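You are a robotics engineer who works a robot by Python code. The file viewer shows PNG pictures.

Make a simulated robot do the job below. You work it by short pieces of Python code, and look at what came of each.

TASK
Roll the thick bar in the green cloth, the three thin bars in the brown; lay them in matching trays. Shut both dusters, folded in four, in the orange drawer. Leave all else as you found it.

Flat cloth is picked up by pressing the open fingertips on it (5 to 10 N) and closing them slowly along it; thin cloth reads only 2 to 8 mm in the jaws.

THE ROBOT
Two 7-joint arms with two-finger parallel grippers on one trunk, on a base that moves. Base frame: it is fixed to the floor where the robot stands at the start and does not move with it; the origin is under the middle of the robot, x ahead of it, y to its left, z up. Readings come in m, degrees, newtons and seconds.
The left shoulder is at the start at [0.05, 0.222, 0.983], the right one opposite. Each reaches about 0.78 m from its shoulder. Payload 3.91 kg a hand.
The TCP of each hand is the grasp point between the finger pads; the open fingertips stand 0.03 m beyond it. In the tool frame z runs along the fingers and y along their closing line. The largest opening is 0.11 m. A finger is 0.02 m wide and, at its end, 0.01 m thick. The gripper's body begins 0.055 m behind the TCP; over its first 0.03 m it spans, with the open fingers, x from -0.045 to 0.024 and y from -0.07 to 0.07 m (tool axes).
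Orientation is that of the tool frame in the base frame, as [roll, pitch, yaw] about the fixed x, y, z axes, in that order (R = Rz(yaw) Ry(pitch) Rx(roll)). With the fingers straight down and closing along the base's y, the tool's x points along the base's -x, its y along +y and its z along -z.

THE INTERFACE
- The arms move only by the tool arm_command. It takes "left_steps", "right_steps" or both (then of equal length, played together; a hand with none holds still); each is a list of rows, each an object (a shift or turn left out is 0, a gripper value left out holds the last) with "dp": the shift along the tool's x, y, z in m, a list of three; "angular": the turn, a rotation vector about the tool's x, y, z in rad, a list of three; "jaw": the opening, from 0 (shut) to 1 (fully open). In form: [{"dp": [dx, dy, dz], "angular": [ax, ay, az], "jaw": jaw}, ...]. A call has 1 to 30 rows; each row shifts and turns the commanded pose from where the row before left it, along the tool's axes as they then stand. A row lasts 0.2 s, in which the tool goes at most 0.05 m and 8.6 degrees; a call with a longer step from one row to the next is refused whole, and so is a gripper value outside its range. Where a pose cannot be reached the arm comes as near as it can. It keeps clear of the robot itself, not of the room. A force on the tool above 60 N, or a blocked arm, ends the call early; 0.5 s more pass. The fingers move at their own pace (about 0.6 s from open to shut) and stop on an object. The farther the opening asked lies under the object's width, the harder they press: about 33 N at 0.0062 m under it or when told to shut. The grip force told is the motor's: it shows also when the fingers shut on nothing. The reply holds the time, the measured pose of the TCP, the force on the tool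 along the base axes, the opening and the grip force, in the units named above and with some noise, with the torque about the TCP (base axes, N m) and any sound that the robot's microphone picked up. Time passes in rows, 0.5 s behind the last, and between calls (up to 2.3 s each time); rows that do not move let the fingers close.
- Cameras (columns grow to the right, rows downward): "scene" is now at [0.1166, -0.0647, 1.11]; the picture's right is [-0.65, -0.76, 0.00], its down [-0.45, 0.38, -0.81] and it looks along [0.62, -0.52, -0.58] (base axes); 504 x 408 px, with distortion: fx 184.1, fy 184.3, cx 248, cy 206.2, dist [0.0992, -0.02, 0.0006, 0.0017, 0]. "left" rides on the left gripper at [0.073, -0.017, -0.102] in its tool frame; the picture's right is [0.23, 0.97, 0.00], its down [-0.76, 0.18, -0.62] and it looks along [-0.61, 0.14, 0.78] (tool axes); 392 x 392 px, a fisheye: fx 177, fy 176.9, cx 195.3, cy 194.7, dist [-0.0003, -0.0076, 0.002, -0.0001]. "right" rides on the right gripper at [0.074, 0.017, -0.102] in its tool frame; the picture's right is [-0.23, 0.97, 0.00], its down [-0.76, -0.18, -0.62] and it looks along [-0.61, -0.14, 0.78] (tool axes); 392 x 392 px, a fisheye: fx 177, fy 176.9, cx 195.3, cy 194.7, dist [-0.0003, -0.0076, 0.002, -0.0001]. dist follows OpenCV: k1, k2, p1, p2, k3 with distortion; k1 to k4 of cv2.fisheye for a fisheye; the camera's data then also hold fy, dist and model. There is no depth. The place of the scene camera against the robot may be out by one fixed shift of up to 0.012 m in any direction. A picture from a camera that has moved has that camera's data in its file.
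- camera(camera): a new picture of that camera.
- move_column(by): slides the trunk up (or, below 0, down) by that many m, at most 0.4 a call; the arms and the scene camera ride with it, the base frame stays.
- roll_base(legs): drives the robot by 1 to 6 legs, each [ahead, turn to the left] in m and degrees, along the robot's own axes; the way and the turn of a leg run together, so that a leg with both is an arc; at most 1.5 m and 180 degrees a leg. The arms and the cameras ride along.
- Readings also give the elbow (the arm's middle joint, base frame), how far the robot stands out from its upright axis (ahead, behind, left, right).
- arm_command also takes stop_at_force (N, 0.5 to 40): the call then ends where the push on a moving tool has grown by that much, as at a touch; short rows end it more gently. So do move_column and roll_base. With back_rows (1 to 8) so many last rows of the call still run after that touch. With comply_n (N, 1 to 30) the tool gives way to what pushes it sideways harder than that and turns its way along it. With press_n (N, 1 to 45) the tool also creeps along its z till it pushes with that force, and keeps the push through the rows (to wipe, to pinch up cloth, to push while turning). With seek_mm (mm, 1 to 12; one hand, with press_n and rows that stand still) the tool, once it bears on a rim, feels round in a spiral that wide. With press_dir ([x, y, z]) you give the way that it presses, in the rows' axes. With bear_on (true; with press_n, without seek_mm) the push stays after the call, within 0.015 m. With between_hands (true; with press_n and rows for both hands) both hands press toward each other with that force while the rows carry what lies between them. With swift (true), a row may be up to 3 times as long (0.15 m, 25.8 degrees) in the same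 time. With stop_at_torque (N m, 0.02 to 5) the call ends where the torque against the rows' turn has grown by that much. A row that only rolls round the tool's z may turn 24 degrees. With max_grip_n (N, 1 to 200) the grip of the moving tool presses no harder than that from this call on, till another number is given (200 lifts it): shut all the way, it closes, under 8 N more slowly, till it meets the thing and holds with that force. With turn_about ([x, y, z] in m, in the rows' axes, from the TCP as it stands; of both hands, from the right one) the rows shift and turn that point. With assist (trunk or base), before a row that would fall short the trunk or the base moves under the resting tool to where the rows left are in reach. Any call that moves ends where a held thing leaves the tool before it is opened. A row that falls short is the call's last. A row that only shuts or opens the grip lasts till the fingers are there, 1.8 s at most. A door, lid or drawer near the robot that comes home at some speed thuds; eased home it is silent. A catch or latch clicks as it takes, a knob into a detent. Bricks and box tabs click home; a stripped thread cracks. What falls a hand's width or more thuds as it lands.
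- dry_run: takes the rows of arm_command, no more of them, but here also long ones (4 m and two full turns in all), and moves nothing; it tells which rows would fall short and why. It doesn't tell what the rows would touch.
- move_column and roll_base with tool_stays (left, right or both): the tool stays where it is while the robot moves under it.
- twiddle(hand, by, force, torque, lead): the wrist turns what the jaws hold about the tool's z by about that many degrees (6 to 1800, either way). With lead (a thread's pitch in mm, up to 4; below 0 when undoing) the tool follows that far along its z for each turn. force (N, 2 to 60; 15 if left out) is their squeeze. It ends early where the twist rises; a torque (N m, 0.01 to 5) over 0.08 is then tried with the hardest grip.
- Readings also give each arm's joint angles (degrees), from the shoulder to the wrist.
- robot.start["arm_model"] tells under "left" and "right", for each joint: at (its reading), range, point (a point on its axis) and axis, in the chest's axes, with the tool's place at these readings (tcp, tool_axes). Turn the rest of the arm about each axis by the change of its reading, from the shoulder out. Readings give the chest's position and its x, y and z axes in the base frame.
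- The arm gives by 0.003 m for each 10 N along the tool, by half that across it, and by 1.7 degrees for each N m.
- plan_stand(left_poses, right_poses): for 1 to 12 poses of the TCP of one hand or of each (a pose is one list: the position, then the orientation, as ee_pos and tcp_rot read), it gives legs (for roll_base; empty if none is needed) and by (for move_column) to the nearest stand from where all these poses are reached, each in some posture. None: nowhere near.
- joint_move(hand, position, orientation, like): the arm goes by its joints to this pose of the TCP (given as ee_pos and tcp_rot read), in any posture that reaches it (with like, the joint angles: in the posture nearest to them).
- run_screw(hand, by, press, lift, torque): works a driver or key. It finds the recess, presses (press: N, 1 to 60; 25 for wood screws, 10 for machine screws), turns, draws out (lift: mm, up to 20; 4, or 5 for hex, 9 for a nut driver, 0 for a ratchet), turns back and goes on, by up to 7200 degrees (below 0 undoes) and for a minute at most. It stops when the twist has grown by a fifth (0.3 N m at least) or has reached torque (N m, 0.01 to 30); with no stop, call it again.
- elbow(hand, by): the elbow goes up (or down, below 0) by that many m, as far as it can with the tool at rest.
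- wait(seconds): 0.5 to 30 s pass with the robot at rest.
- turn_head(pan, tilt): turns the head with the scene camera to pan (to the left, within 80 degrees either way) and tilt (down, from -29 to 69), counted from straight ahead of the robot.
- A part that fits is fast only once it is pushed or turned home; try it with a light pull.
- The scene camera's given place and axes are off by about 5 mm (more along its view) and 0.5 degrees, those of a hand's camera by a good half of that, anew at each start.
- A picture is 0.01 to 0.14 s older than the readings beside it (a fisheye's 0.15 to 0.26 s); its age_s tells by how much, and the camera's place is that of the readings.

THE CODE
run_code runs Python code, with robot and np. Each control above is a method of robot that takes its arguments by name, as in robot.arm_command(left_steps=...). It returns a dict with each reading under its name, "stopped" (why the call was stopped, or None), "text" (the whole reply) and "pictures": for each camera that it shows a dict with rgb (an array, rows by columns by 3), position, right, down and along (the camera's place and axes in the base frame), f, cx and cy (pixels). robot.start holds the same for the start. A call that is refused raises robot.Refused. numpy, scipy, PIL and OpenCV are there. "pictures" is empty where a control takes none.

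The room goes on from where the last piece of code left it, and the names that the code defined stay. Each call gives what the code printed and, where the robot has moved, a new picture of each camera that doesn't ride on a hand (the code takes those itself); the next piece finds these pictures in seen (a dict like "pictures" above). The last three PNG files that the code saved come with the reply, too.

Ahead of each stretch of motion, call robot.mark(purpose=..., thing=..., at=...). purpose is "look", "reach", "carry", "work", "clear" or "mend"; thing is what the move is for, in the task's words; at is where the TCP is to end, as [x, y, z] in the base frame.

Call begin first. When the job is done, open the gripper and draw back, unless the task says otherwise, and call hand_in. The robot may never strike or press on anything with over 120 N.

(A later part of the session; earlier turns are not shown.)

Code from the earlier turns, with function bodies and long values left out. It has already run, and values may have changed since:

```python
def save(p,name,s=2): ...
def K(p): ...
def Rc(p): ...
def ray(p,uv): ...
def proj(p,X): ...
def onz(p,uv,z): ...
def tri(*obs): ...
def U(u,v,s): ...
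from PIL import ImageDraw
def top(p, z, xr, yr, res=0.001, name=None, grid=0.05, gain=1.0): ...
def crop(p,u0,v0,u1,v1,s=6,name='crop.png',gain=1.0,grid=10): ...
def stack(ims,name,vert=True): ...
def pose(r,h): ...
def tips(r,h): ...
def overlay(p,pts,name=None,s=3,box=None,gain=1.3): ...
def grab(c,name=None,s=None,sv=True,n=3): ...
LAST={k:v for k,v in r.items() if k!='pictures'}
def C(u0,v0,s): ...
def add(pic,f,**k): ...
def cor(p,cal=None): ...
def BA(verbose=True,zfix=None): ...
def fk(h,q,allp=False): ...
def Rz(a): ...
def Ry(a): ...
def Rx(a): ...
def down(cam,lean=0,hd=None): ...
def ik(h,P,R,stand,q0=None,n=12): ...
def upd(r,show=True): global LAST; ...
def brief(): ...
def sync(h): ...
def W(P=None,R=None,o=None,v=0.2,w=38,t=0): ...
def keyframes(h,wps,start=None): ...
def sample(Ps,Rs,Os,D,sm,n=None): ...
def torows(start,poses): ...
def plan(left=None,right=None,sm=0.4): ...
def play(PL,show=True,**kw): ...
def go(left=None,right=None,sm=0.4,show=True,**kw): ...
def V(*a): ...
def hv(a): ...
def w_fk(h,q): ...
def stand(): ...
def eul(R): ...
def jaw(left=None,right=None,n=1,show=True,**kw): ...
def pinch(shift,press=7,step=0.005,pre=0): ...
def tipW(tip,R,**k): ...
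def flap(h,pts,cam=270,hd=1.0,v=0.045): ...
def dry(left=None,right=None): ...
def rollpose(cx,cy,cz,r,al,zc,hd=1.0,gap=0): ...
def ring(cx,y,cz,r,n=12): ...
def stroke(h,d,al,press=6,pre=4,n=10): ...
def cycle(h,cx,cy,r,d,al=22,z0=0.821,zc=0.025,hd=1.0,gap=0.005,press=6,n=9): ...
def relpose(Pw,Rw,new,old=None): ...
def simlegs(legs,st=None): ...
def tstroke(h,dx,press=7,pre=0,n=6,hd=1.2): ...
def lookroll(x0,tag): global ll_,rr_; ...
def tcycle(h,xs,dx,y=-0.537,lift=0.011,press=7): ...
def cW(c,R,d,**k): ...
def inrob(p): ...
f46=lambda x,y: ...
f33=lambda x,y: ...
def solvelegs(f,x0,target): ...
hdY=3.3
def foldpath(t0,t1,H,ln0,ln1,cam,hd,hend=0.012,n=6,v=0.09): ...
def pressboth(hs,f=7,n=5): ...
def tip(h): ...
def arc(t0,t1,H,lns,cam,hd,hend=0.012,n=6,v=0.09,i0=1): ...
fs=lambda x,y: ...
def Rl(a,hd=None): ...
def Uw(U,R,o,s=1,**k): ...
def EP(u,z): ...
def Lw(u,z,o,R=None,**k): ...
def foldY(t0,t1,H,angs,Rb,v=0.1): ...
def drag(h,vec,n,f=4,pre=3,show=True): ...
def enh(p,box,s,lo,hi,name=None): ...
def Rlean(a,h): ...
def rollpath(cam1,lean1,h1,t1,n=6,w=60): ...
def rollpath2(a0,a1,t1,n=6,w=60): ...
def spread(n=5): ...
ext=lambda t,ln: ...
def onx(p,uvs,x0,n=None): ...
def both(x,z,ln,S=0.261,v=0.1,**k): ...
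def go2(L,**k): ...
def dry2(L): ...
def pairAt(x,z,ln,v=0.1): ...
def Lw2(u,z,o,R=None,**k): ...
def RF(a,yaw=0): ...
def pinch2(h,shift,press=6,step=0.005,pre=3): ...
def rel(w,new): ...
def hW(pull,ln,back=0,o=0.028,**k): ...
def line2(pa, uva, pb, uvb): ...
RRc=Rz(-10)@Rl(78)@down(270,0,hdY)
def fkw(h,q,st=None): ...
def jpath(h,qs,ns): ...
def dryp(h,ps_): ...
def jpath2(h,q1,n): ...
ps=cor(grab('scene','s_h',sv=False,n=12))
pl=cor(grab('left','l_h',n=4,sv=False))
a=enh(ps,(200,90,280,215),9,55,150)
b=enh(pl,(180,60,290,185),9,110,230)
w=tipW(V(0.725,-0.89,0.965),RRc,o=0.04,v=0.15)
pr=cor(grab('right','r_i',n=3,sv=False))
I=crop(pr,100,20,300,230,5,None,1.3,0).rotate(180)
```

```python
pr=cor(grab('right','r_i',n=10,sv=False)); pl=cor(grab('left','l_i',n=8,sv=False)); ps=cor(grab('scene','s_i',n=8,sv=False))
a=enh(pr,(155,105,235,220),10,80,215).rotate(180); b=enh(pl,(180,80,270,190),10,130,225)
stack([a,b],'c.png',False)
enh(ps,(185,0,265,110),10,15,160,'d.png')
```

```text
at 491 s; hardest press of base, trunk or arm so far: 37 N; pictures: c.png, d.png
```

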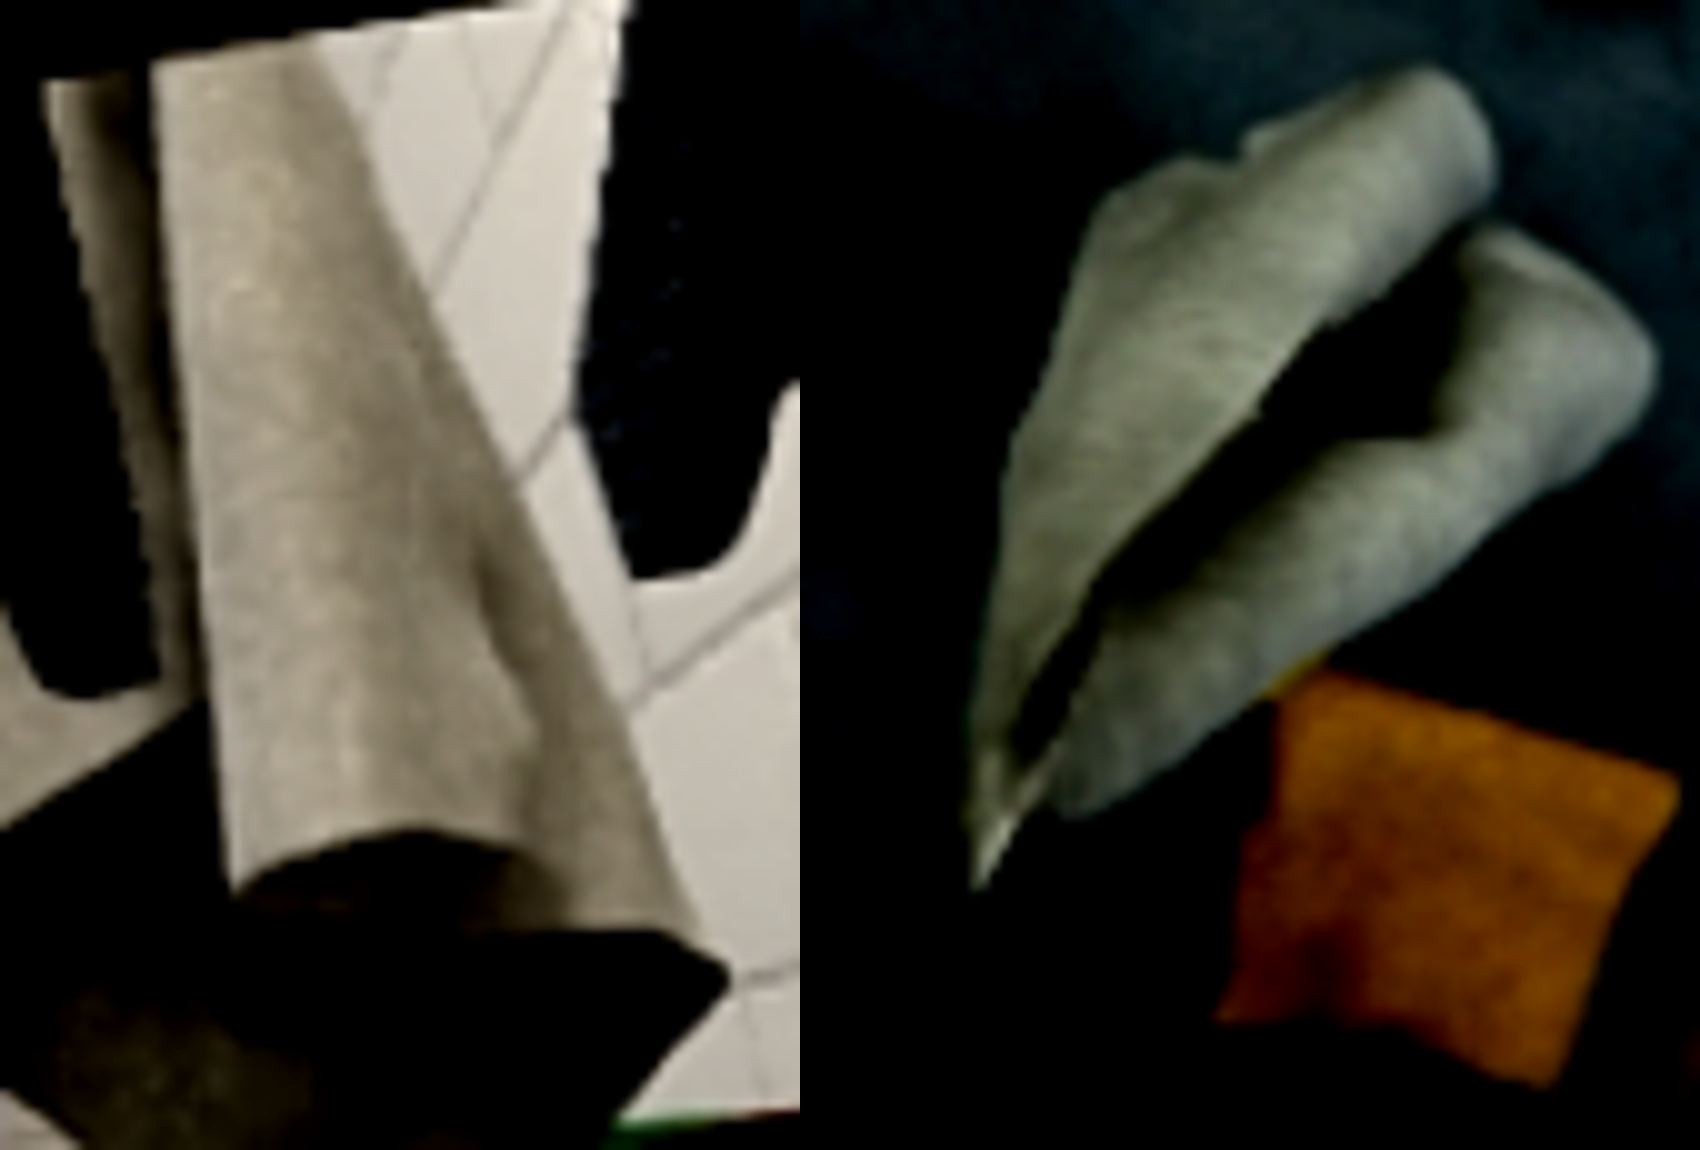

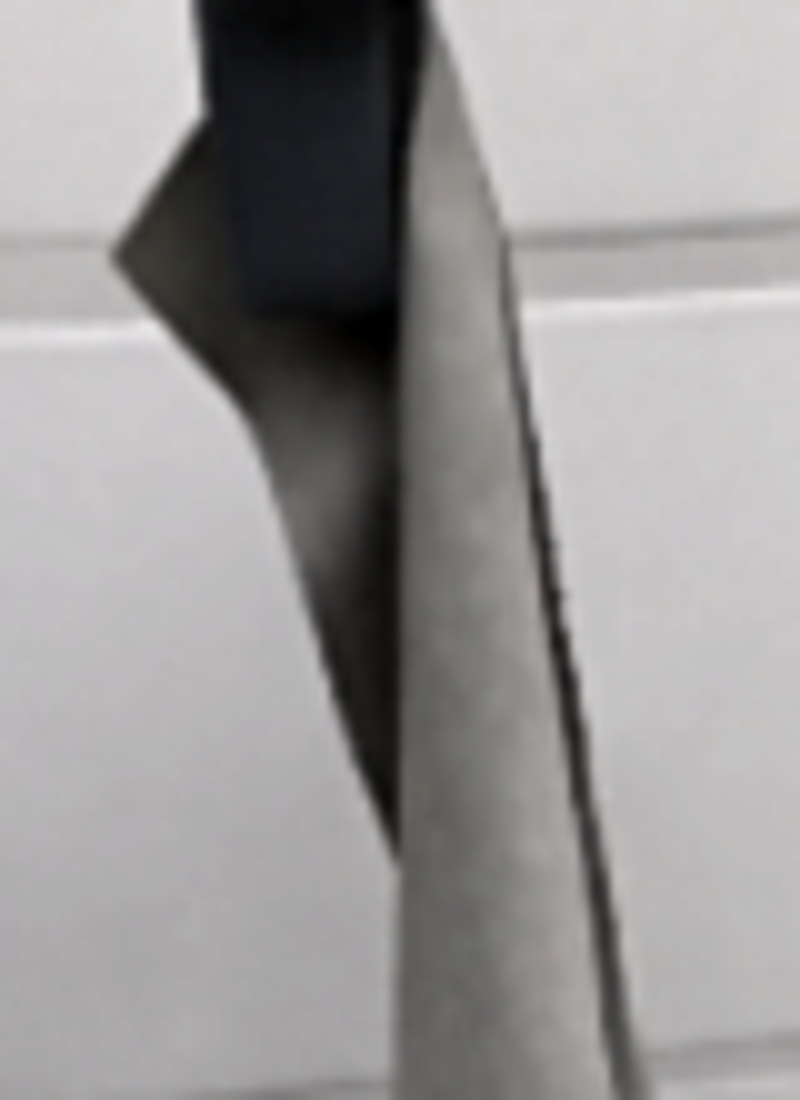

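```python
for nm,a,b in (('corner',(179,130),(225,93.5)),('corner2',(181.5,134),(225,93.5)),('kink',(181.5,146),(225,93.5)),('arc',(193.5,137),(243,86.5)),('tube',(211.5,131),(249.5,96)),('inner',(167,127),(218,96)),('inner2',(162,122),(210,100)),('near',(244,128),(266,116)),('nearb',(216,150),(250,103))):
    X,r=tri((pr,a),(pl,b)); print(nm,np.round(X,4),r,np.round(np.linalg.norm(X-tip('left')),3),np.round(proj(ps,X)[0]))
print(tri((pr,(196,78.4)),(ps,(228,205))))
a=enh(pr,(155,110,225,170),16,50,200).rotate(180); a.save('c.png')
```

```text
corner [ 0.7663 -0.776   0.9406] [array([-1.2,  0.4]), array([0.7, 0.5])] 0.279 [248. 173.]
corner2 [ 0.7648 -0.7763  0.9475] [array([-1.7,  0.6]), array([1. , 0.7])] 0.272 [248. 171.]
kink [ 0.766  -0.7783  0.9652] [array([ 0.1, -0. ]), array([-0., -0.])] 0.255 [249. 165.]
arc [ 0.7379 -0.8065  0.9515] [array([ 0.7, -0.1]), array([-0.4, -0.2])] 0.275 [262. 176.]
tube [ 0.7162 -0.792   0.95  ] [array([-0.7,  0.1]), array([0.4, 0.2])] 0.274 [257. 183.]
inner [ 0.7834 -0.7652  0.9317] [array([ 1. , -0.4]), array([-0.6, -0.5])] 0.288 [243. 171.]
inner2 [ 0.7976 -0.7479  0.9219] [array([0., 0.]), array([-0., -0.])] 0.298 [236. 171.]
near [ 0.6688 -0.7667  0.9565] [array([-0.1,  0. ]), array([0.1, 0. ])] 0.273 [250. 197.]
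nearb [ 0.714  -0.7803  0.9807] [array([ 1.2, -0.1]), array([-0.8, -0.4])] 0.242 [253. 175.]
(array([ 0.7298, -0.7131,  0.8588]), [array([-0.4,  0.5]), array([0.1, 0.4])])
at 491 s; hardest press of base, trunk or arm so far: 37 N; pictures: c.png
```

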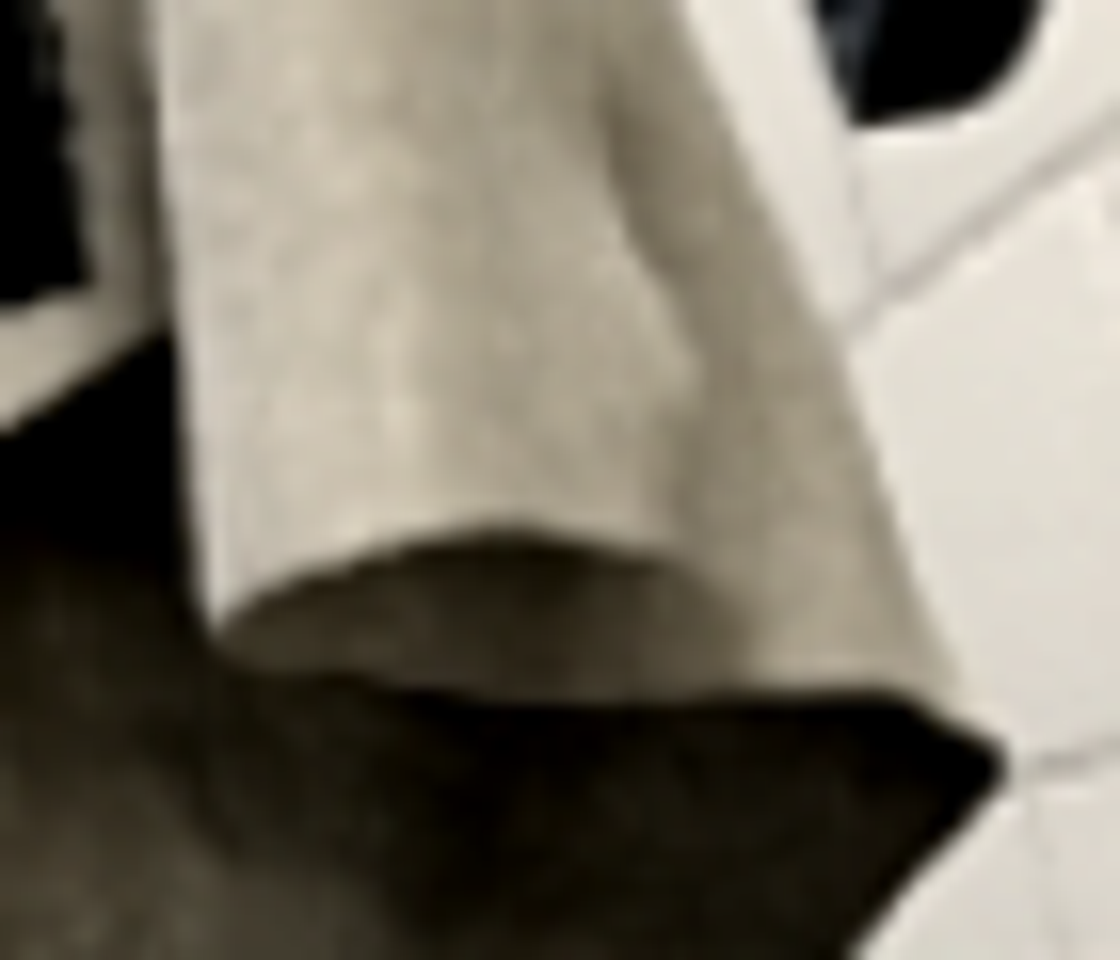

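```python
for tp in (V(0.82,-0.72,1.215),V(0.86,-0.70,1.215)):
  for ln in (45,60):
    for s in (0,12):
      R=Rl(s)@down(180,ln,hdY)
      print(tp,ln,s,[(q.astype(int).tolist(),e.tolist()) for q,e in ik('left',tp-R[:,2]*0.03,R,stand(),LAST['left_joint angles'],n=1)])
RLu=Rl(10)@down(180,58,hdY); wu=tipW(V(0.84,-0.71,1.215),RLu,v=0.1,w=35)
PL=plan(left=[wu]); dryp('left',PL['left'])
```

```text
[ 0.82  -0.72   1.215] 45 0 [([126, 6, -97, 86, -98, 81, -99], [0.57, -0.46, 1.36])]
[ 0.82  -0.72   1.215] 45 12 [([129, 0, -101, 80, -96, 86, -107], [0.56, -0.49, 1.37])]
[ 0.82  -0.72   1.215] 60 0 [([134, 5, -109, 98, -109, 73, -82], [0.55, -0.46, 1.39])]
[ 0.82  -0.72   1.215] 60 12 [([134, 1, -109, 94, -107, 78, -92], [0.55, -0.49, 1.39])]
[ 0.86  -0.7    1.215] 45 0 [([123, 7, -98, 79, -100, 79, -107], [0.58, -0.45, 1.34])]
[ 0.86  -0.7    1.215] 45 12 [([125, 1, -101, 73, -100, 84, -114], [0.57, -0.48, 1.35])]
[ 0.86  -0.7    1.215] 60 0 [([133, 7, -113, 92, -109, 67, -87], [0.55, -0.45, 1.38])]
[ 0.86  -0.7    1.215] 60 12 [([134, 2, -115, 89, -107, 72, -96], [0.55, -0.48, 1.38])]
17 0.005101443483534528 6.888975325747756
every row is in reach
at 491 s; hardest press of base, trunk or arm so far: 37 N; pictures: scene
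```

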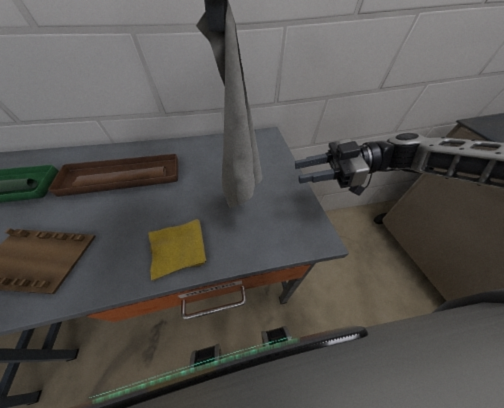

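```python
wu=tipW(V(0.815,-0.715,1.225),RLu,v=0.1,w=35)
robot.mark(purpose='mend',thing='white duster',at=wu['P'].tolist())
go(left=[wu])
```

```text
t 494.9 stopped: None base [0.2926, -0.7074, 3.3] chest 1.1828
  left [0.789, -0.7201, 1.241] [161.8, 56.9, 167.9] F [3.1, 2.0, -0.8] open 0.0019 grip 33.0 q [145, -1, -117, 94, -96, 68, -91] elb [0.509, -0.496, 1.42]
  right [0.7209, -0.9194, 0.9717] [179.3, 77.9, -97.2] F [3.1, -3.7, 1.2] open 0.0403 grip 0.0 q [46, 73, -68, 95, 164, -56, -106] elb [0.448, -1.201, 1.114]
  >> left joints allow a turn about the tool's z of: [80.0, -290.0]
  >> hardest press of base, trunk or arm so far: 37 N
  >> stops so far: 2, the hardest at 67 N
at 495 s; hardest press of base, trunk or arm so far: 37 N; pictures: scene
```

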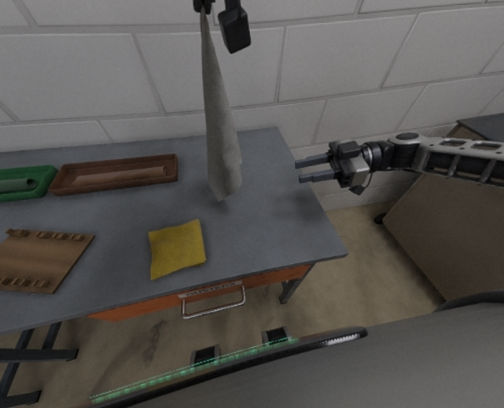

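```python
pr=cor(grab('right','r_j',n=4,sv=False)); pl=cor(grab('left','l_j',n=4,sv=False)); ps=cor(grab('scene','s_j',n=4,sv=False))
a=crop(pr,90,50,250,230,5,None,1.2,0).rotate(180); b=crop(ps,185,10,285,210,5,None,1.7)
stack([a,b],'c.png',False); save(pl,'d.png',2)
```

```text
at 502 s; hardest press of base, trunk or arm so far: 37 N; pictures: c.png, d.png
```

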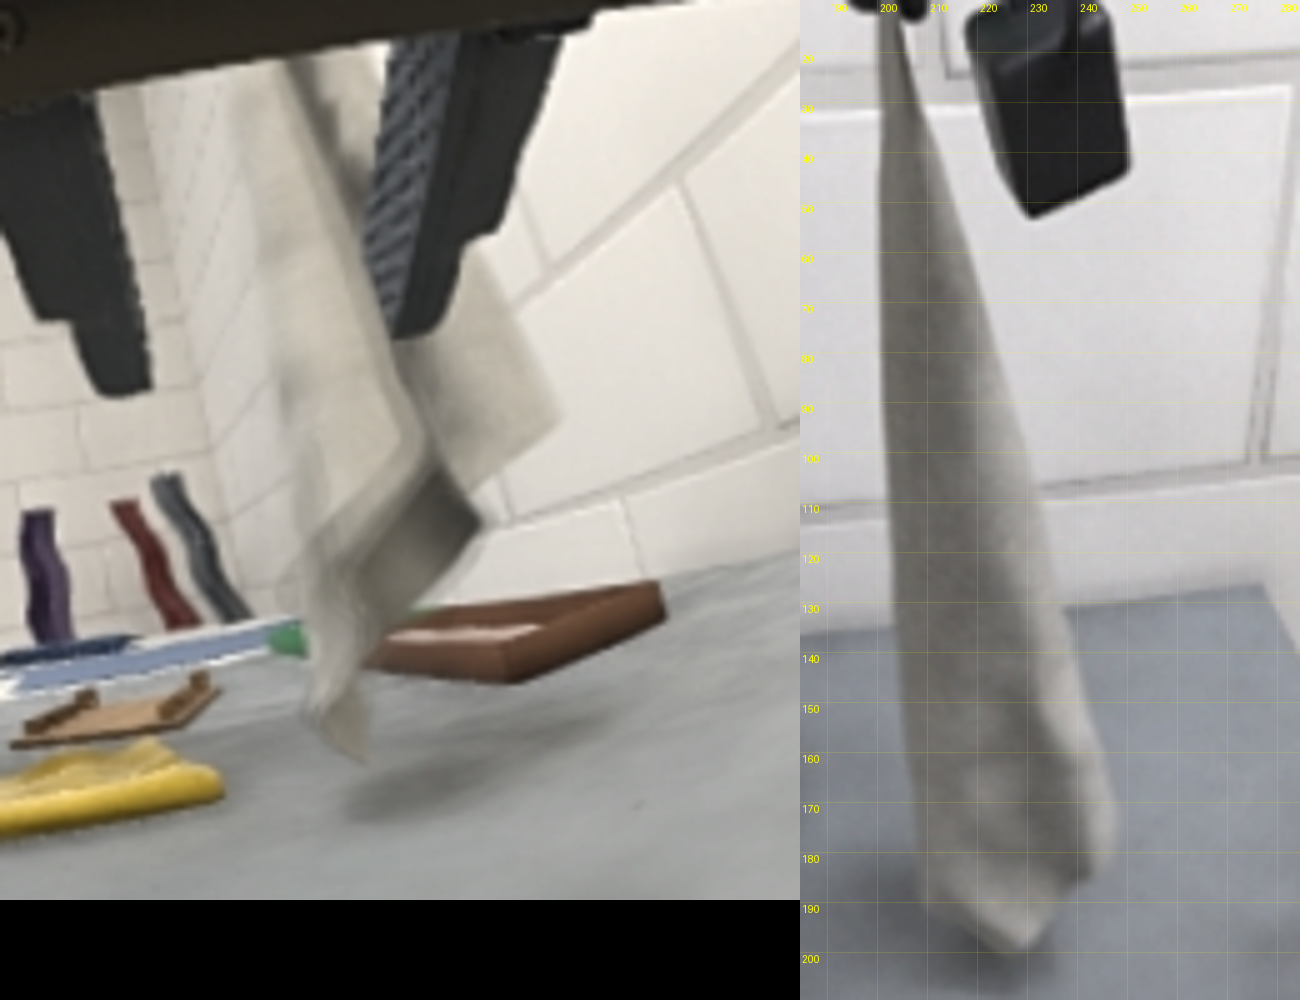

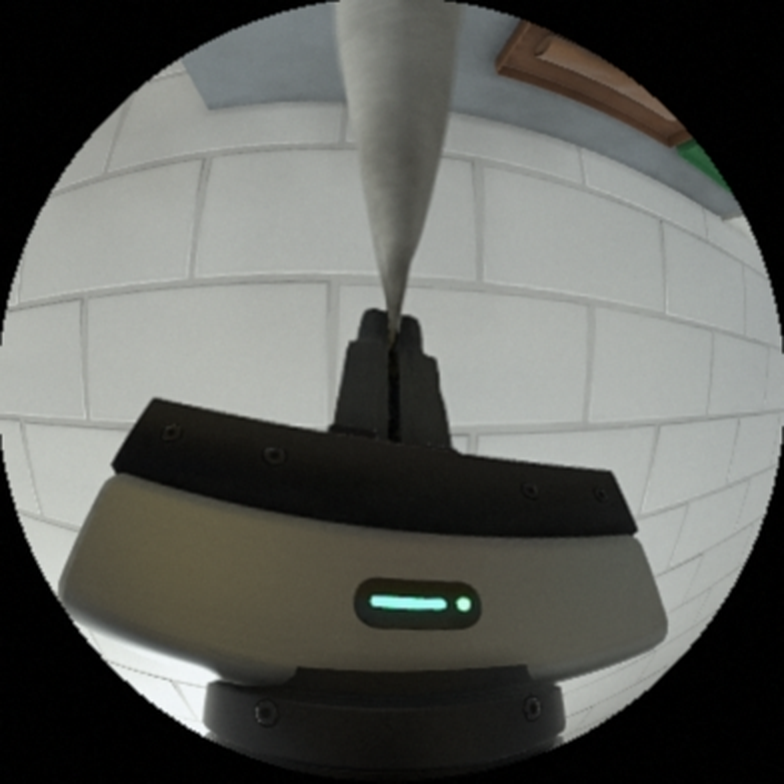

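```python
pr=cor(grab('right','r_j',n=6,sv=False)); pl=cor(grab('left','l_j',n=4,sv=False)); ps=cor(grab('scene','s_j',n=6,sv=False))
a=enh(pr,(125,65,215,230),6,60,215).rotate(180); b=enh(ps,(190,45,270,210),6,50,170); c=enh(pl,(160,0,240,165),6,40,190).rotate(180)
stack([a,b,c],'c.png',False)
```

```text
at 502 s; hardest press of base, trunk or arm so far: 37 N; pictures: c.png
```

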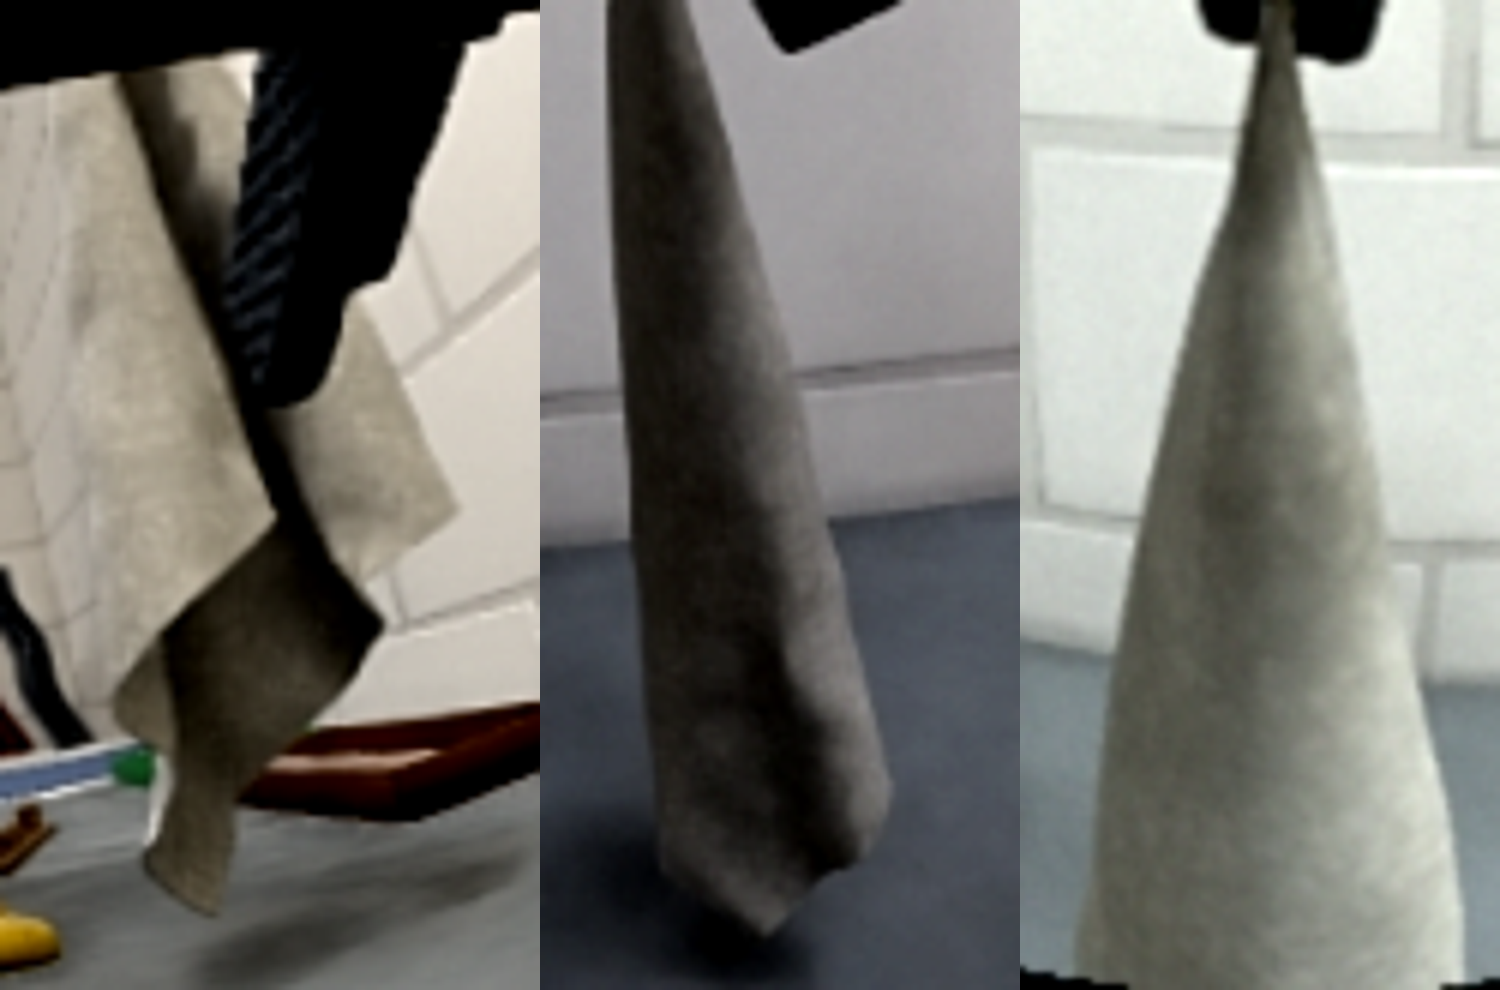

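```python
rr=lambda X,Y:(215-X/6,230-Y/6)
ss=lambda X,Y:(190+(X-540)/6,45+Y/6)
def poly(P,n=20):
    P=np.array(P,float); return np.vstack([a+(b-a)*np.linspace(0,1,n,endpoint=False)[:,None] for a,b in zip(P[:-1],P[1:])]+[P[-1:]])
so=poly([ss(*p) for p in [(665,870),(765,935),(820,880),(850,870),(885,830),(890,780),(845,590),(790,350)]])
for p in [(215,915),(145,865),(175,750),(115,705),(160,635),(215,570),(275,512),(458,512),(380,630)]:
    out=[]
    for s in so:
        X,r=tri((pr,rr(*p)),(ps,s)); out.append((np.linalg.norm(proj(pr,X)[0]-rr(*p)),X,s))
    out.sort(key=lambda t:t[0]); e,X,s=out[0]
    print(p,round(e,2),np.round(X,3),np.round(s,1),round(np.linalg.norm(X-tip('left')),3))
for p in [(275,512),(458,512)]:
    d=ray(pr,rr(*p))[0]
    for t in (0.22,0.25,0.28,0.31,0.34,0.37):
        X=pr['position']+d*t; print(p,t,np.round(X,3),round(np.linalg.norm(X-tip('left')),3),np.round(proj(ps,X)[0],1))
```

```text
(215, 915) 0.07 [ 0.758 -0.711  0.847] [226.7 200.3] 0.382
(145, 865) 0.01 [ 0.74  -0.716  0.87 ] [228.4 199.9] 0.363
(175, 750) 0.01 [ 0.748 -0.762  0.905] [243.7 187.7] 0.33
(115, 705) 0.08 [ 0.736 -0.762  0.92 ] [244.3 187. ] 0.318
(160, 635) 0.14 [ 0.748 -0.773  0.935] [247.9 179.2] 0.303
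(215, 570) 0.24 [ 0.767 -0.774  0.948] [247.2 170.2] 0.287
(275, 512) 0.31 [ 0.786 -0.773  0.959] [245.3 162.3] 0.273
(458, 512) 0.52 [ 0.837 -0.775  0.946] [243.5 154.4] 0.286
(380, 630) 0.03 [ 0.804 -0.779  0.922] [246.8 168.7] 0.31
(275, 512) 0.22 [ 0.765 -0.832  0.951] 0.302 [269.2 167.6]
(275, 512) 0.25 [ 0.775 -0.804  0.955] 0.287 [258. 165.]
(275, 512) 0.28 [ 0.785 -0.776  0.959] 0.275 [246.9 162.3]
(275, 512) 0.31 [ 0.796 -0.749  0.963] 0.265 [235.8 159.6]
(275, 512) 0.34 [ 0.806 -0.721  0.967] 0.258 [224.6 156.8]
(275, 512) 0.37 [ 0.816 -0.693  0.972] 0.254 [213.4 154. ]
(458, 512) 0.22 [ 0.798 -0.846  0.94 ] 0.315 [271.1 162.4]
(458, 512) 0.25 [ 0.812 -0.82   0.942] 0.302 [260.9 159.2]
(458, 512) 0.28 [ 0.827 -0.794  0.945] 0.291 [250.8 156.1]
(458, 512) 0.31 [ 0.842 -0.768  0.947] 0.284 [240.9 152.9]
(458, 512) 0.34 [ 0.857 -0.742  0.95 ] 0.279 [231.2 149.8]
(458, 512) 0.37 [ 0.871 -0.716  0.953] 0.278 [221.6 146.8]
at 502 s; hardest press of base, trunk or arm so far: 37 N; pictures: none, as the robot has not moved
```

```python
for a,b in (((115,705),(665,870)),((115,705),(662,840)),((160,635),(760,850)),((275,512),(890,790)),((275,512),(875,700)),((145,865),(700,890))):
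    X,r=tri((pr,rr(*a)),(ps,ss(*b))); print(a,b,np.round(X,3),r,round(np.linalg.norm(X-tip('left')),3))
ps=cor(grab('scene','s_j',n=16,sv=False))
I=enh(ps,(195,130,260,210),14,45,150); d=ImageDraw.Draw(I)
for p,c in (((115,705),'red'),((160,635),'orange'),((215,570),'yellow'),((275,512),'lime')):
    dd=ray(pr,rr(*p))[0]; uv=proj(ps,[pr['position']+dd*t for t in np.arange(0.24,0.42,0.01)])
    for u,v in uv: d.ellipse([(u-194.5)*14-2,(v-129.5)*14-2,(u-194.5)*14+2,(v-129.5)*14+2],fill=c)
I.save('c.png'); print(pr['position'])
```

```text
(115, 705) (665, 870) [ 0.747 -0.675  0.917] [array([ 1.2, -1.6]), array([-0. , -1.5])] 0.318
(115, 705) (662, 840) [ 0.752 -0.674  0.922] [array([-0.7,  1. ]), array([0. , 0.9])] 0.313
(160, 635) (760, 850) [ 0.752 -0.719  0.93 ] [array([ 3.8, -5.5]), array([ 0.3, -4.7])] 0.302
(275, 512) (890, 790) [ 0.77  -0.782  0.945] [array([  5.8, -10.1]), array([ 1.5, -6.6])] 0.291
(275, 512) (875, 700) [ 0.787 -0.774  0.96 ] [array([-0.1,  0.3]), array([-0. ,  0.2])] 0.273
(145, 865) (700, 890) [ 0.753 -0.685  0.872] [array([-3.2,  4.5]), array([0.5, 3.8])] 0.359
[ 0.6902 -1.037   0.9206]
at 502 s; hardest press of base, trunk or arm so far: 37 N; pictures: c.png
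```

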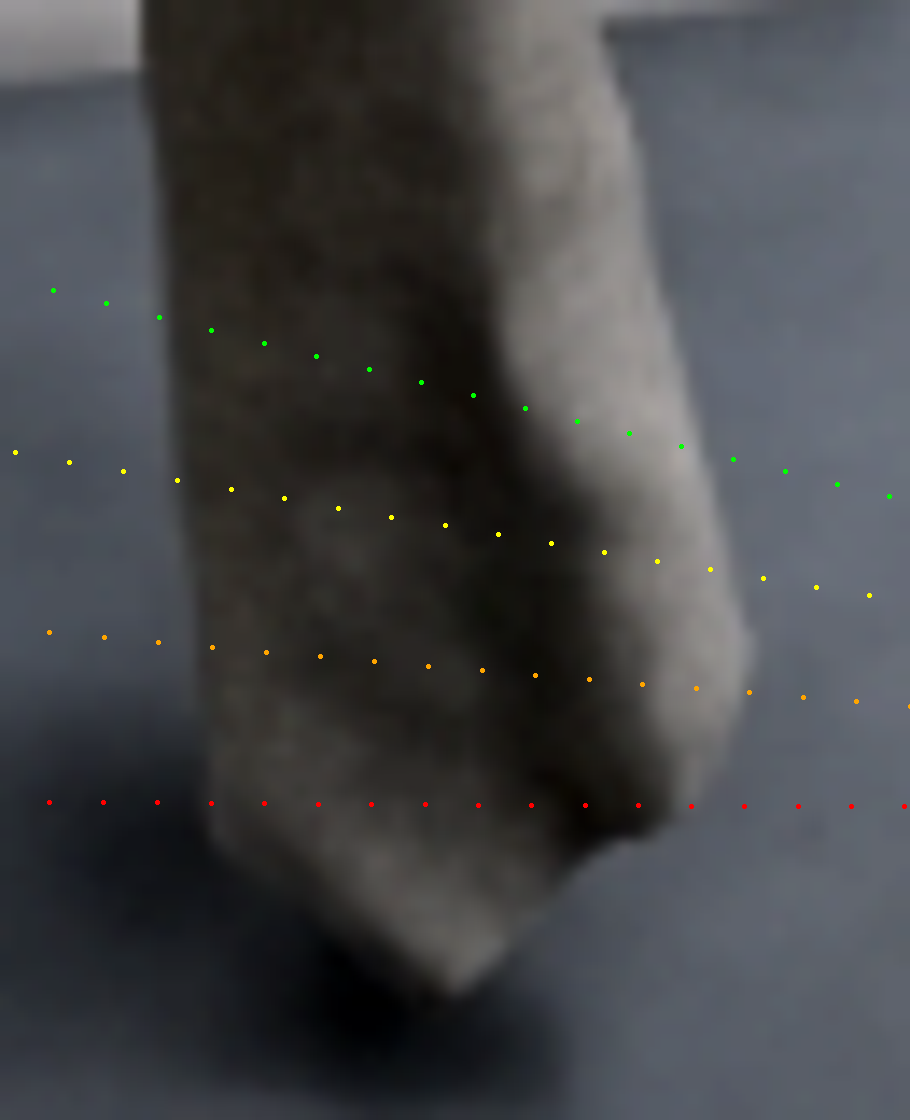

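```python
pr=cor(grab('right','r_j',n=16,sv=False))
a=enh(pr,(130,70,205,180),10,20,130).rotate(180); b=enh(pr,(130,70,205,180),10,110,210).rotate(180)
stack([a,b],'c.png',False)
```

```text
at 502 s; hardest press of base, trunk or arm so far: 37 N; pictures: c.png
```

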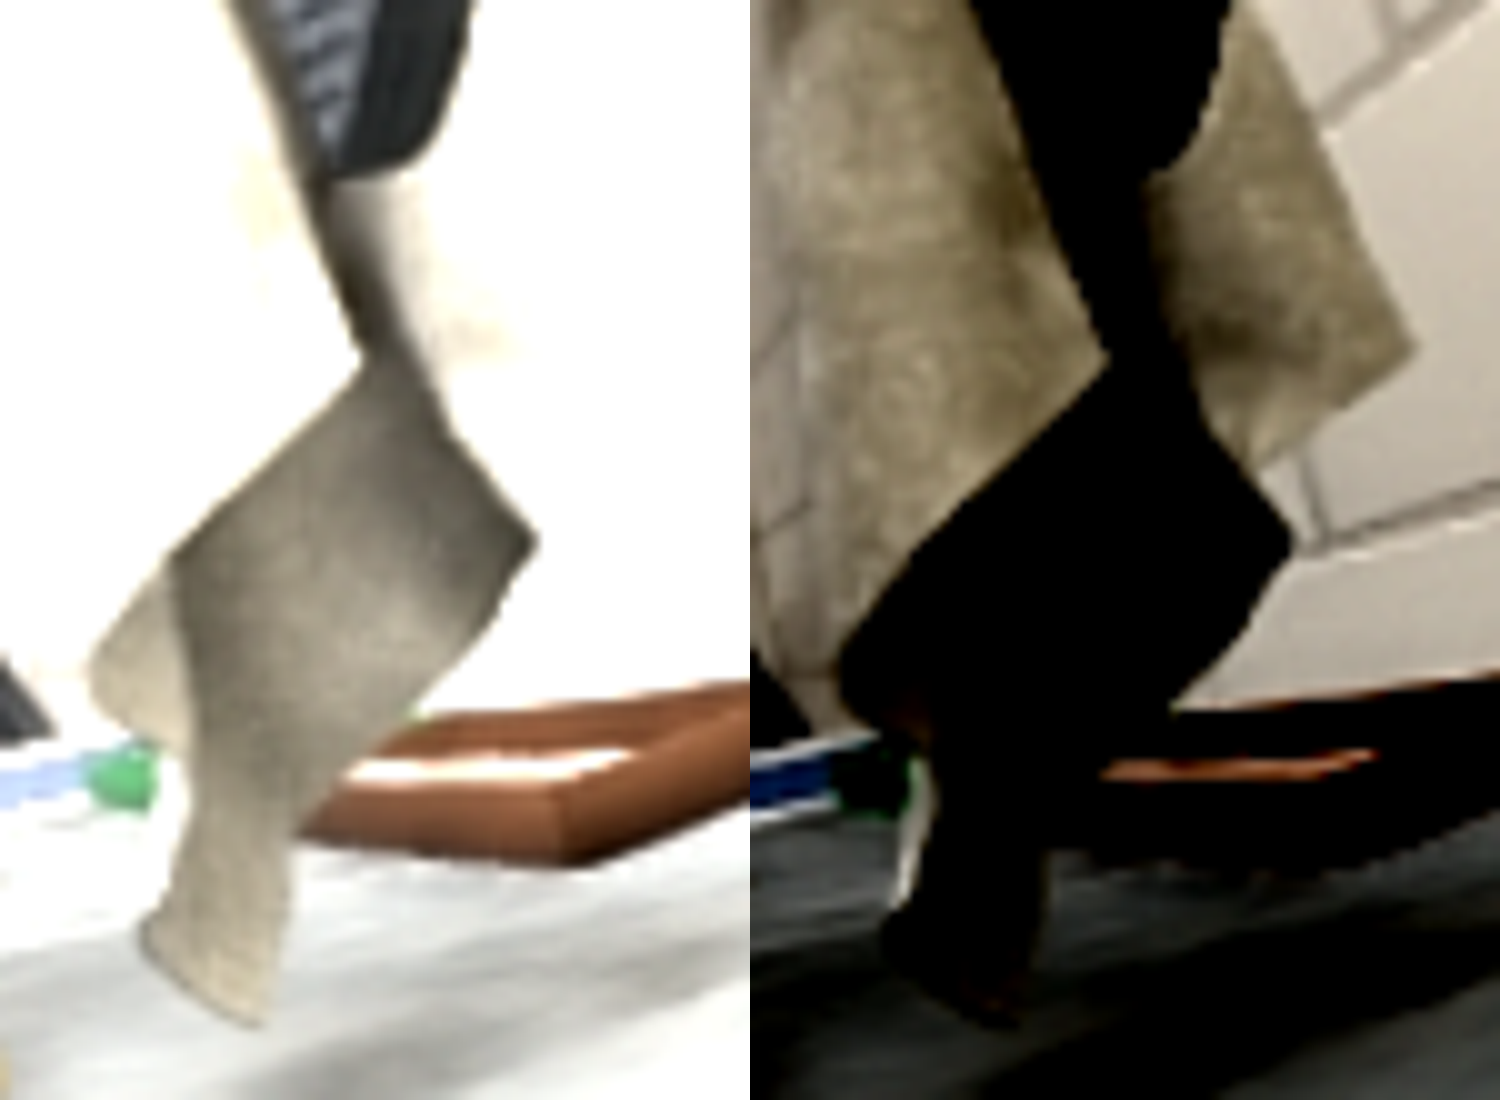

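```python
for th in (60,70,80,90):
    R=Rz(-th)@RLu; tp=V(0.77,-0.735,1.225)
    print(th,[(q.astype(int).tolist(),e.tolist()) for q,e in ik('left',tp-R[:,2]*0.03,R,stand(),LAST['left_joint angles'],n=1)])
wy=[tipW(V(0.80,-0.725,1.225),Rz(-38)@RLu,v=0.1,w=32),tipW(V(0.775,-0.735,1.225),Rz(-76)@RLu,v=0.1,w=32)]
PL=plan(left=wy); dryp('left',PL['left'])
```

```text
60 [([118, 34, -92, 108, -92, 42, -158], [0.55, -0.32, 1.3])]
70 []
80 [([150, 17, -142, 97, -150, -32, -89], [0.48, -0.4, 1.42])]
90 [([144, 18, -140, 89, -155, -43, -92], [0.5, -0.4, 1.41])]
14 0.0023092932459887186 6.3428571428571665
left hand would fall short: row 12, 13 (row 12: joint 7 at its end (1 is at the shoulder); short by 0.002 m and 5.0 degrees; another posture of the arm reaches the last pose; with assist the robot looks for a place from which the rows are in reach)
at 502 s; hardest press of base, trunk or arm so far: 37 N; pictures: scene
```

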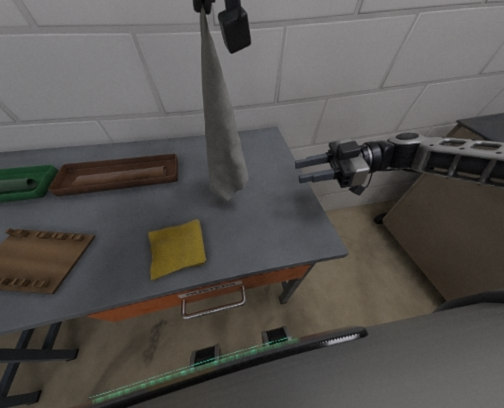

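```python
for th in (50,55):
    wy=[tipW(V(0.78,-0.73,1.225),Rz(-th/2)@RLu,v=0.1,w=28),tipW(V(0.745,-0.745,1.225),Rz(-th)@RLu,v=0.1,w=28)]
    PL=plan(left=wy); dryp('left',PL['left'])
    R=Rz(-th)@RLu;print([(q.astype(int).tolist(),e.tolist()) for q,e in ik('left',V(0.745,-0.745,1.225)-R[:,2]*0.03,R,stand(),LAST['left_joint angles'],n=1)])
for yaw in (10,20,30):
    R=Rz(yaw)@Rl(82)@down(270,0,hdY)
    print(yaw,[(q.astype(int).tolist(),e.tolist()) for q,e in ik('right',V(0.735,-0.78,0.96)-R[:,2]*0.03,R,stand(),LAST['right_joint angles'],n=1)])
    dry(right=[tipW(V(0.735,-0.78,0.96)-R[:,2]*0.08,R),tipW(V(0.735,-0.78,0.96),R)])
```

```text
11 0.00770971813561796 5.563636363636376
every row is in reach
[([128, 29, -98, 116, -104, 46, -131], [0.53, -0.34, 1.35])]
12 0.006864212879902326 5.516666666666682
every row is in reach
[([122, 32, -92, 115, -101, 46, -141], [0.54, -0.33, 1.32])]
10 [([45, 45, -56, 79, 144, -73, -95], [0.53, -1.12, 1.03])]
every row is in reach
20 [([47, 37, -52, 68, 138, -89, -94], [0.55, -1.08, 1.02])]
every row is in reach
30 [([55, 30, -57, 55, 138, -101, -99], [0.58, -1.05, 1.04])]
every row is in reach
at 502 s; hardest press of base, trunk or arm so far: 37 N; pictures: scene
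```

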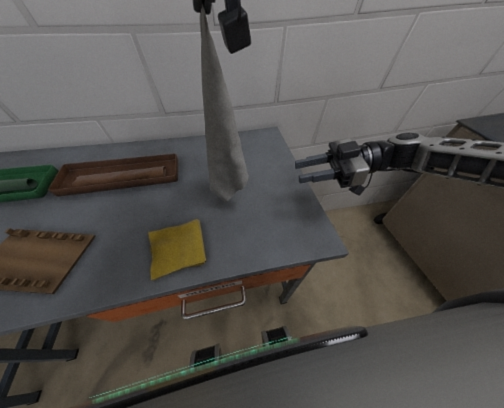

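```python
th=57
wy=[tipW(V(0.78,-0.73,1.225),Rz(-th/2)@RLu,v=0.1,w=24),tipW(V(0.745,-0.745,1.225),Rz(-th)@RLu,v=0.1,w=24)]
RRd=Rz(18)@Rl(82)@down(270,0,hdY); wr=tipW(V(0.775,-0.905,0.975),RRd,v=0.1)
robot.mark(purpose='reach',thing='white duster',at=wr['P'].tolist())
go(left=wy,right=[wr],sm=0.6)
```

```text
t 505.9 stopped: None base [0.2925, -0.7074, 3.3] chest 1.1831
  left [0.7267, -0.7264, 1.2405] [161.0, 56.9, 110.4] F [2.0, 1.4, -3.4] open 0.0019 grip 33.0 q [139, 29, -112, 115, -92, 29, -141] elb [0.503, -0.345, 1.381]
  right [0.7848, -0.9326, 0.9792] [176.8, 82.1, -71.9] F [1.7, -4.1, 0.9] open 0.0403 grip 0.1 q [58, 40, -57, 42, 144, -109, -104] elb [0.571, -1.092, 1.066]
  >> left joints allow a turn about the tool's z of: [30.0, -310.0]
  >> right joints allow a turn about the tool's z of: [280.0, -70.0]
  >> hardest press of base, trunk or arm so far: 37 N
  >> stops so far: 2, the hardest at 67 N
at 506 s; hardest press of base, trunk or arm so far: 37 N; pictures: scene
```

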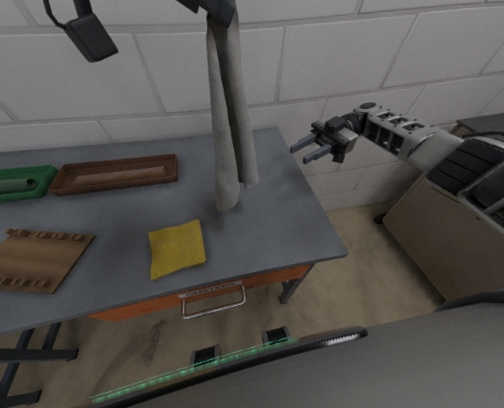

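```python
grab('scene',n=3)
pr=cor(grab('right','r_k',n=6,sv=False)); pl=cor(grab('left','l_k',n=4,sv=False)); ps=cor(grab('scene','s_k',n=6,sv=False))
a=enh(pr,(130,50,260,230),6,40,215).rotate(180); b=enh(ps,(195,10,295,220),5,35,170)
stack([a,b],'c.png',False)
```

```text
at 510 s; hardest press of base, trunk or arm so far: 37 N; pictures: c.png
```

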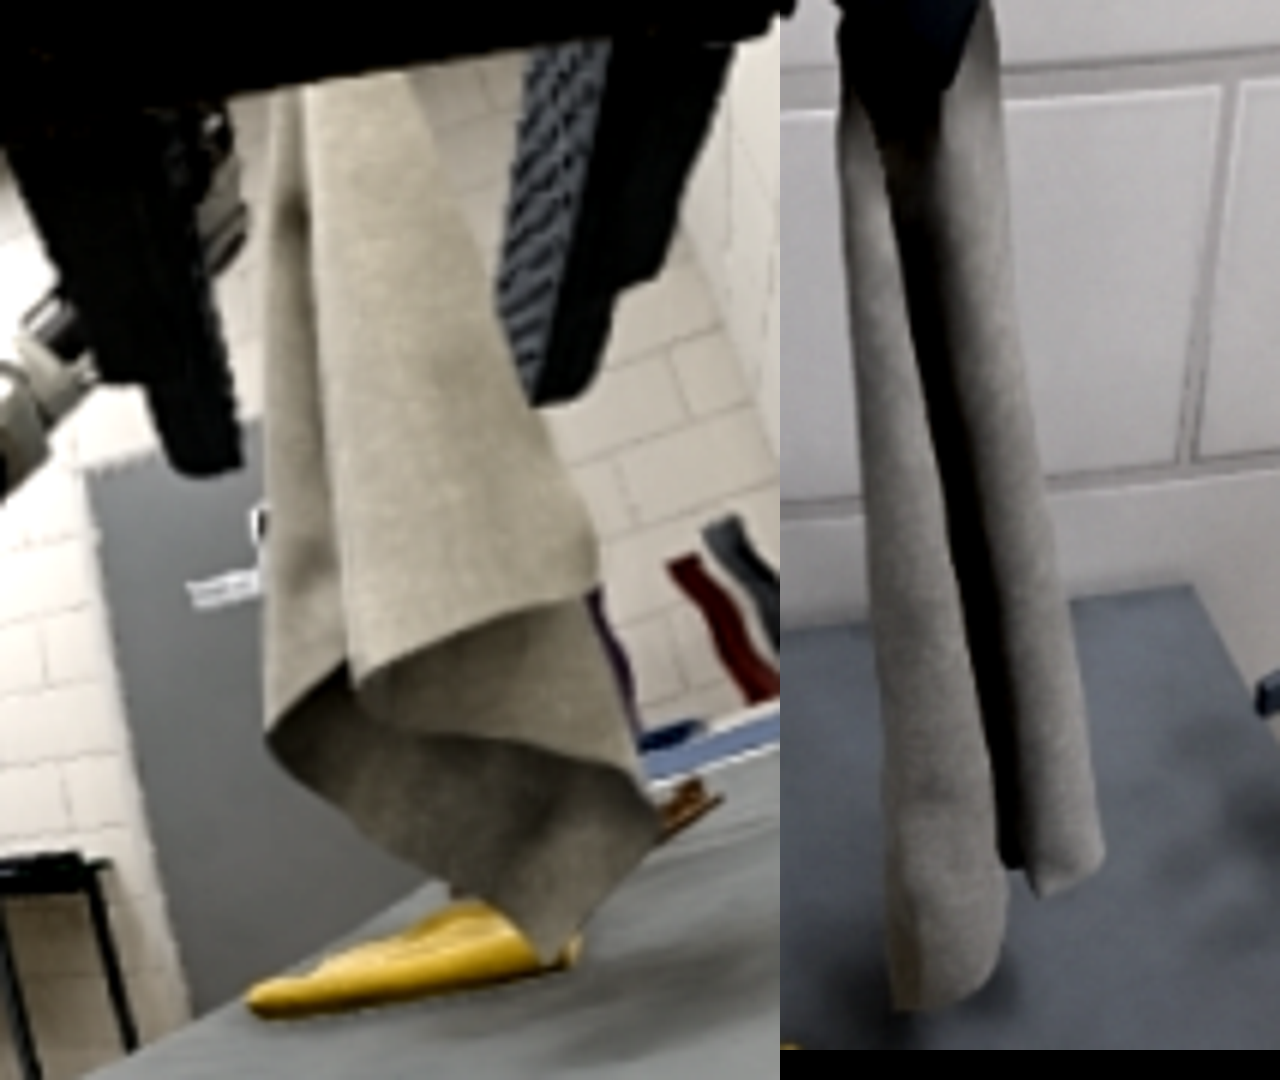

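```python
pr=cor(grab('right','r_k',n=10,sv=False)); ps=cor(grab('scene','s_k',n=10,sv=False))
rr=lambda X,Y:(260-X/6,230-Y/6)
ss=lambda X,Y:(195+(X-780)/5,10+Y/5)
for a,b in (((352,690),(1035,895)),((420,645),(1100,862)),((470,625),(1103,850)),((555,965),(900,1010)),((268,740),(965,1003)),((440,735),(1012,868))):
    X,r=tri((pr,rr(*a)),(ps,ss(*b))); print(a,b,np.round(X,3),r,round(np.linalg.norm(X-tip('left')),3))
for p in [(595,590),(540,605),(630,770),(660,835)]:
    d=ray(pr,rr(*p))[0]
    for t in (0.24,0.26,0.28,0.30,0.32,0.35):
        X=pr['position']+d*t; print(p,t,np.round(X,3),round(np.linalg.norm(X-tip('left')),3),np.round(proj(ps,X)[0],1))
a=enh(pr,(140,60,225,170),10,60,215).rotate(180); b=enh(ps,(205,115,275,225),10,45,160)
stack([a,b],'c.png',False); save(pl,'d.png',2)
```

```text
(352, 690) (1035, 895) [ 0.706 -0.762  0.946] [array([ 0.5, -0.6]), array([-0.2, -0.5])] 0.282
(420, 645) (1100, 862) [ 0.733 -0.798  0.945] [array([ 3.1, -4.5]), array([-0.7, -3.1])] 0.285
(470, 625) (1103, 850) [ 0.746 -0.802  0.944] [array([ 3.9, -6.2]), array([-0.7, -4. ])] 0.287
(555, 965) (900, 1010) [ 0.724 -0.685  0.841] [array([ 0.1, -0.1]), array([-0. , -0.1])] 0.389
(268, 740) (965, 1003) [ 0.656 -0.721  0.939] [array([ 1.5, -1.5]), array([-0.8, -1.7])] 0.3
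(440, 735) (1012, 868) [ 0.731 -0.755  0.932] [array([-1.7,  2.5]), array([0.6, 1.9])] 0.293
(595, 590) 0.24 [ 0.785 -0.811  0.949] 0.286 [259.5 164.1]
(595, 590) 0.26 [ 0.783 -0.791  0.952] 0.28 [252.4 164.7]
(595, 590) 0.28 [ 0.781 -0.771  0.954] 0.275 [245.2 165.3]
(595, 590) 0.3 [ 0.779 -0.751  0.956] 0.271 [237.7 165.8]
(595, 590) 0.32 [ 0.777 -0.732  0.959] 0.268 [230.2 166.4]
(595, 590) 0.35 [ 0.773 -0.702  0.963] 0.267 [218.5 167.3]
(540, 605) 0.24 [ 0.773 -0.812  0.949] 0.285 [261.1 167. ]
(540, 605) 0.26 [ 0.769 -0.793  0.952] 0.278 [254.  167.9]
(540, 605) 0.28 [ 0.766 -0.773  0.954] 0.273 [246.7 168.7]
(540, 605) 0.3 [ 0.763 -0.754  0.957] 0.269 [239.3 169.6]
(540, 605) 0.32 [ 0.76  -0.734  0.959] 0.266 [231.7 170.5]
(540, 605) 0.35 [ 0.755 -0.705  0.963] 0.265 [219.9 171.9]
(630, 770) 0.24 [ 0.781 -0.81   0.908] 0.326 [258.7 176.5]
(630, 770) 0.26 [ 0.779 -0.79   0.907] 0.323 [252.  178.2]
(630, 770) 0.28 [ 0.776 -0.77   0.906] 0.322 [245.2 179.8]
(630, 770) 0.3 [ 0.774 -0.75   0.905] 0.321 [238.3 181.4]
(630, 770) 0.32 [ 0.771 -0.73   0.904] 0.322 [231.4 183.1]
(630, 770) 0.35 [ 0.768 -0.7    0.903] 0.326 [220.9 185.6]
(660, 835) 0.24 [ 0.784 -0.811  0.892] 0.342 [258.6 180. ]
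(660, 835) 0.26 [ 0.781 -0.791  0.89 ] 0.34 [252.1 181.8]
(660, 835) 0.28 [ 0.779 -0.771  0.887] 0.34 [245.5 183.7]
(660, 835) 0.3 [ 0.777 -0.751  0.885] 0.342 [238.9 185.6]
(660, 835) 0.32 [ 0.775 -0.732  0.883] 0.344 [232.3 187.5]
(660, 835) 0.35 [ 0.771 -0.702  0.879] 0.349 [222.3 190.3]
at 510 s; hardest press of base, trunk or arm so far: 37 N; pictures: c.png, d.png
```

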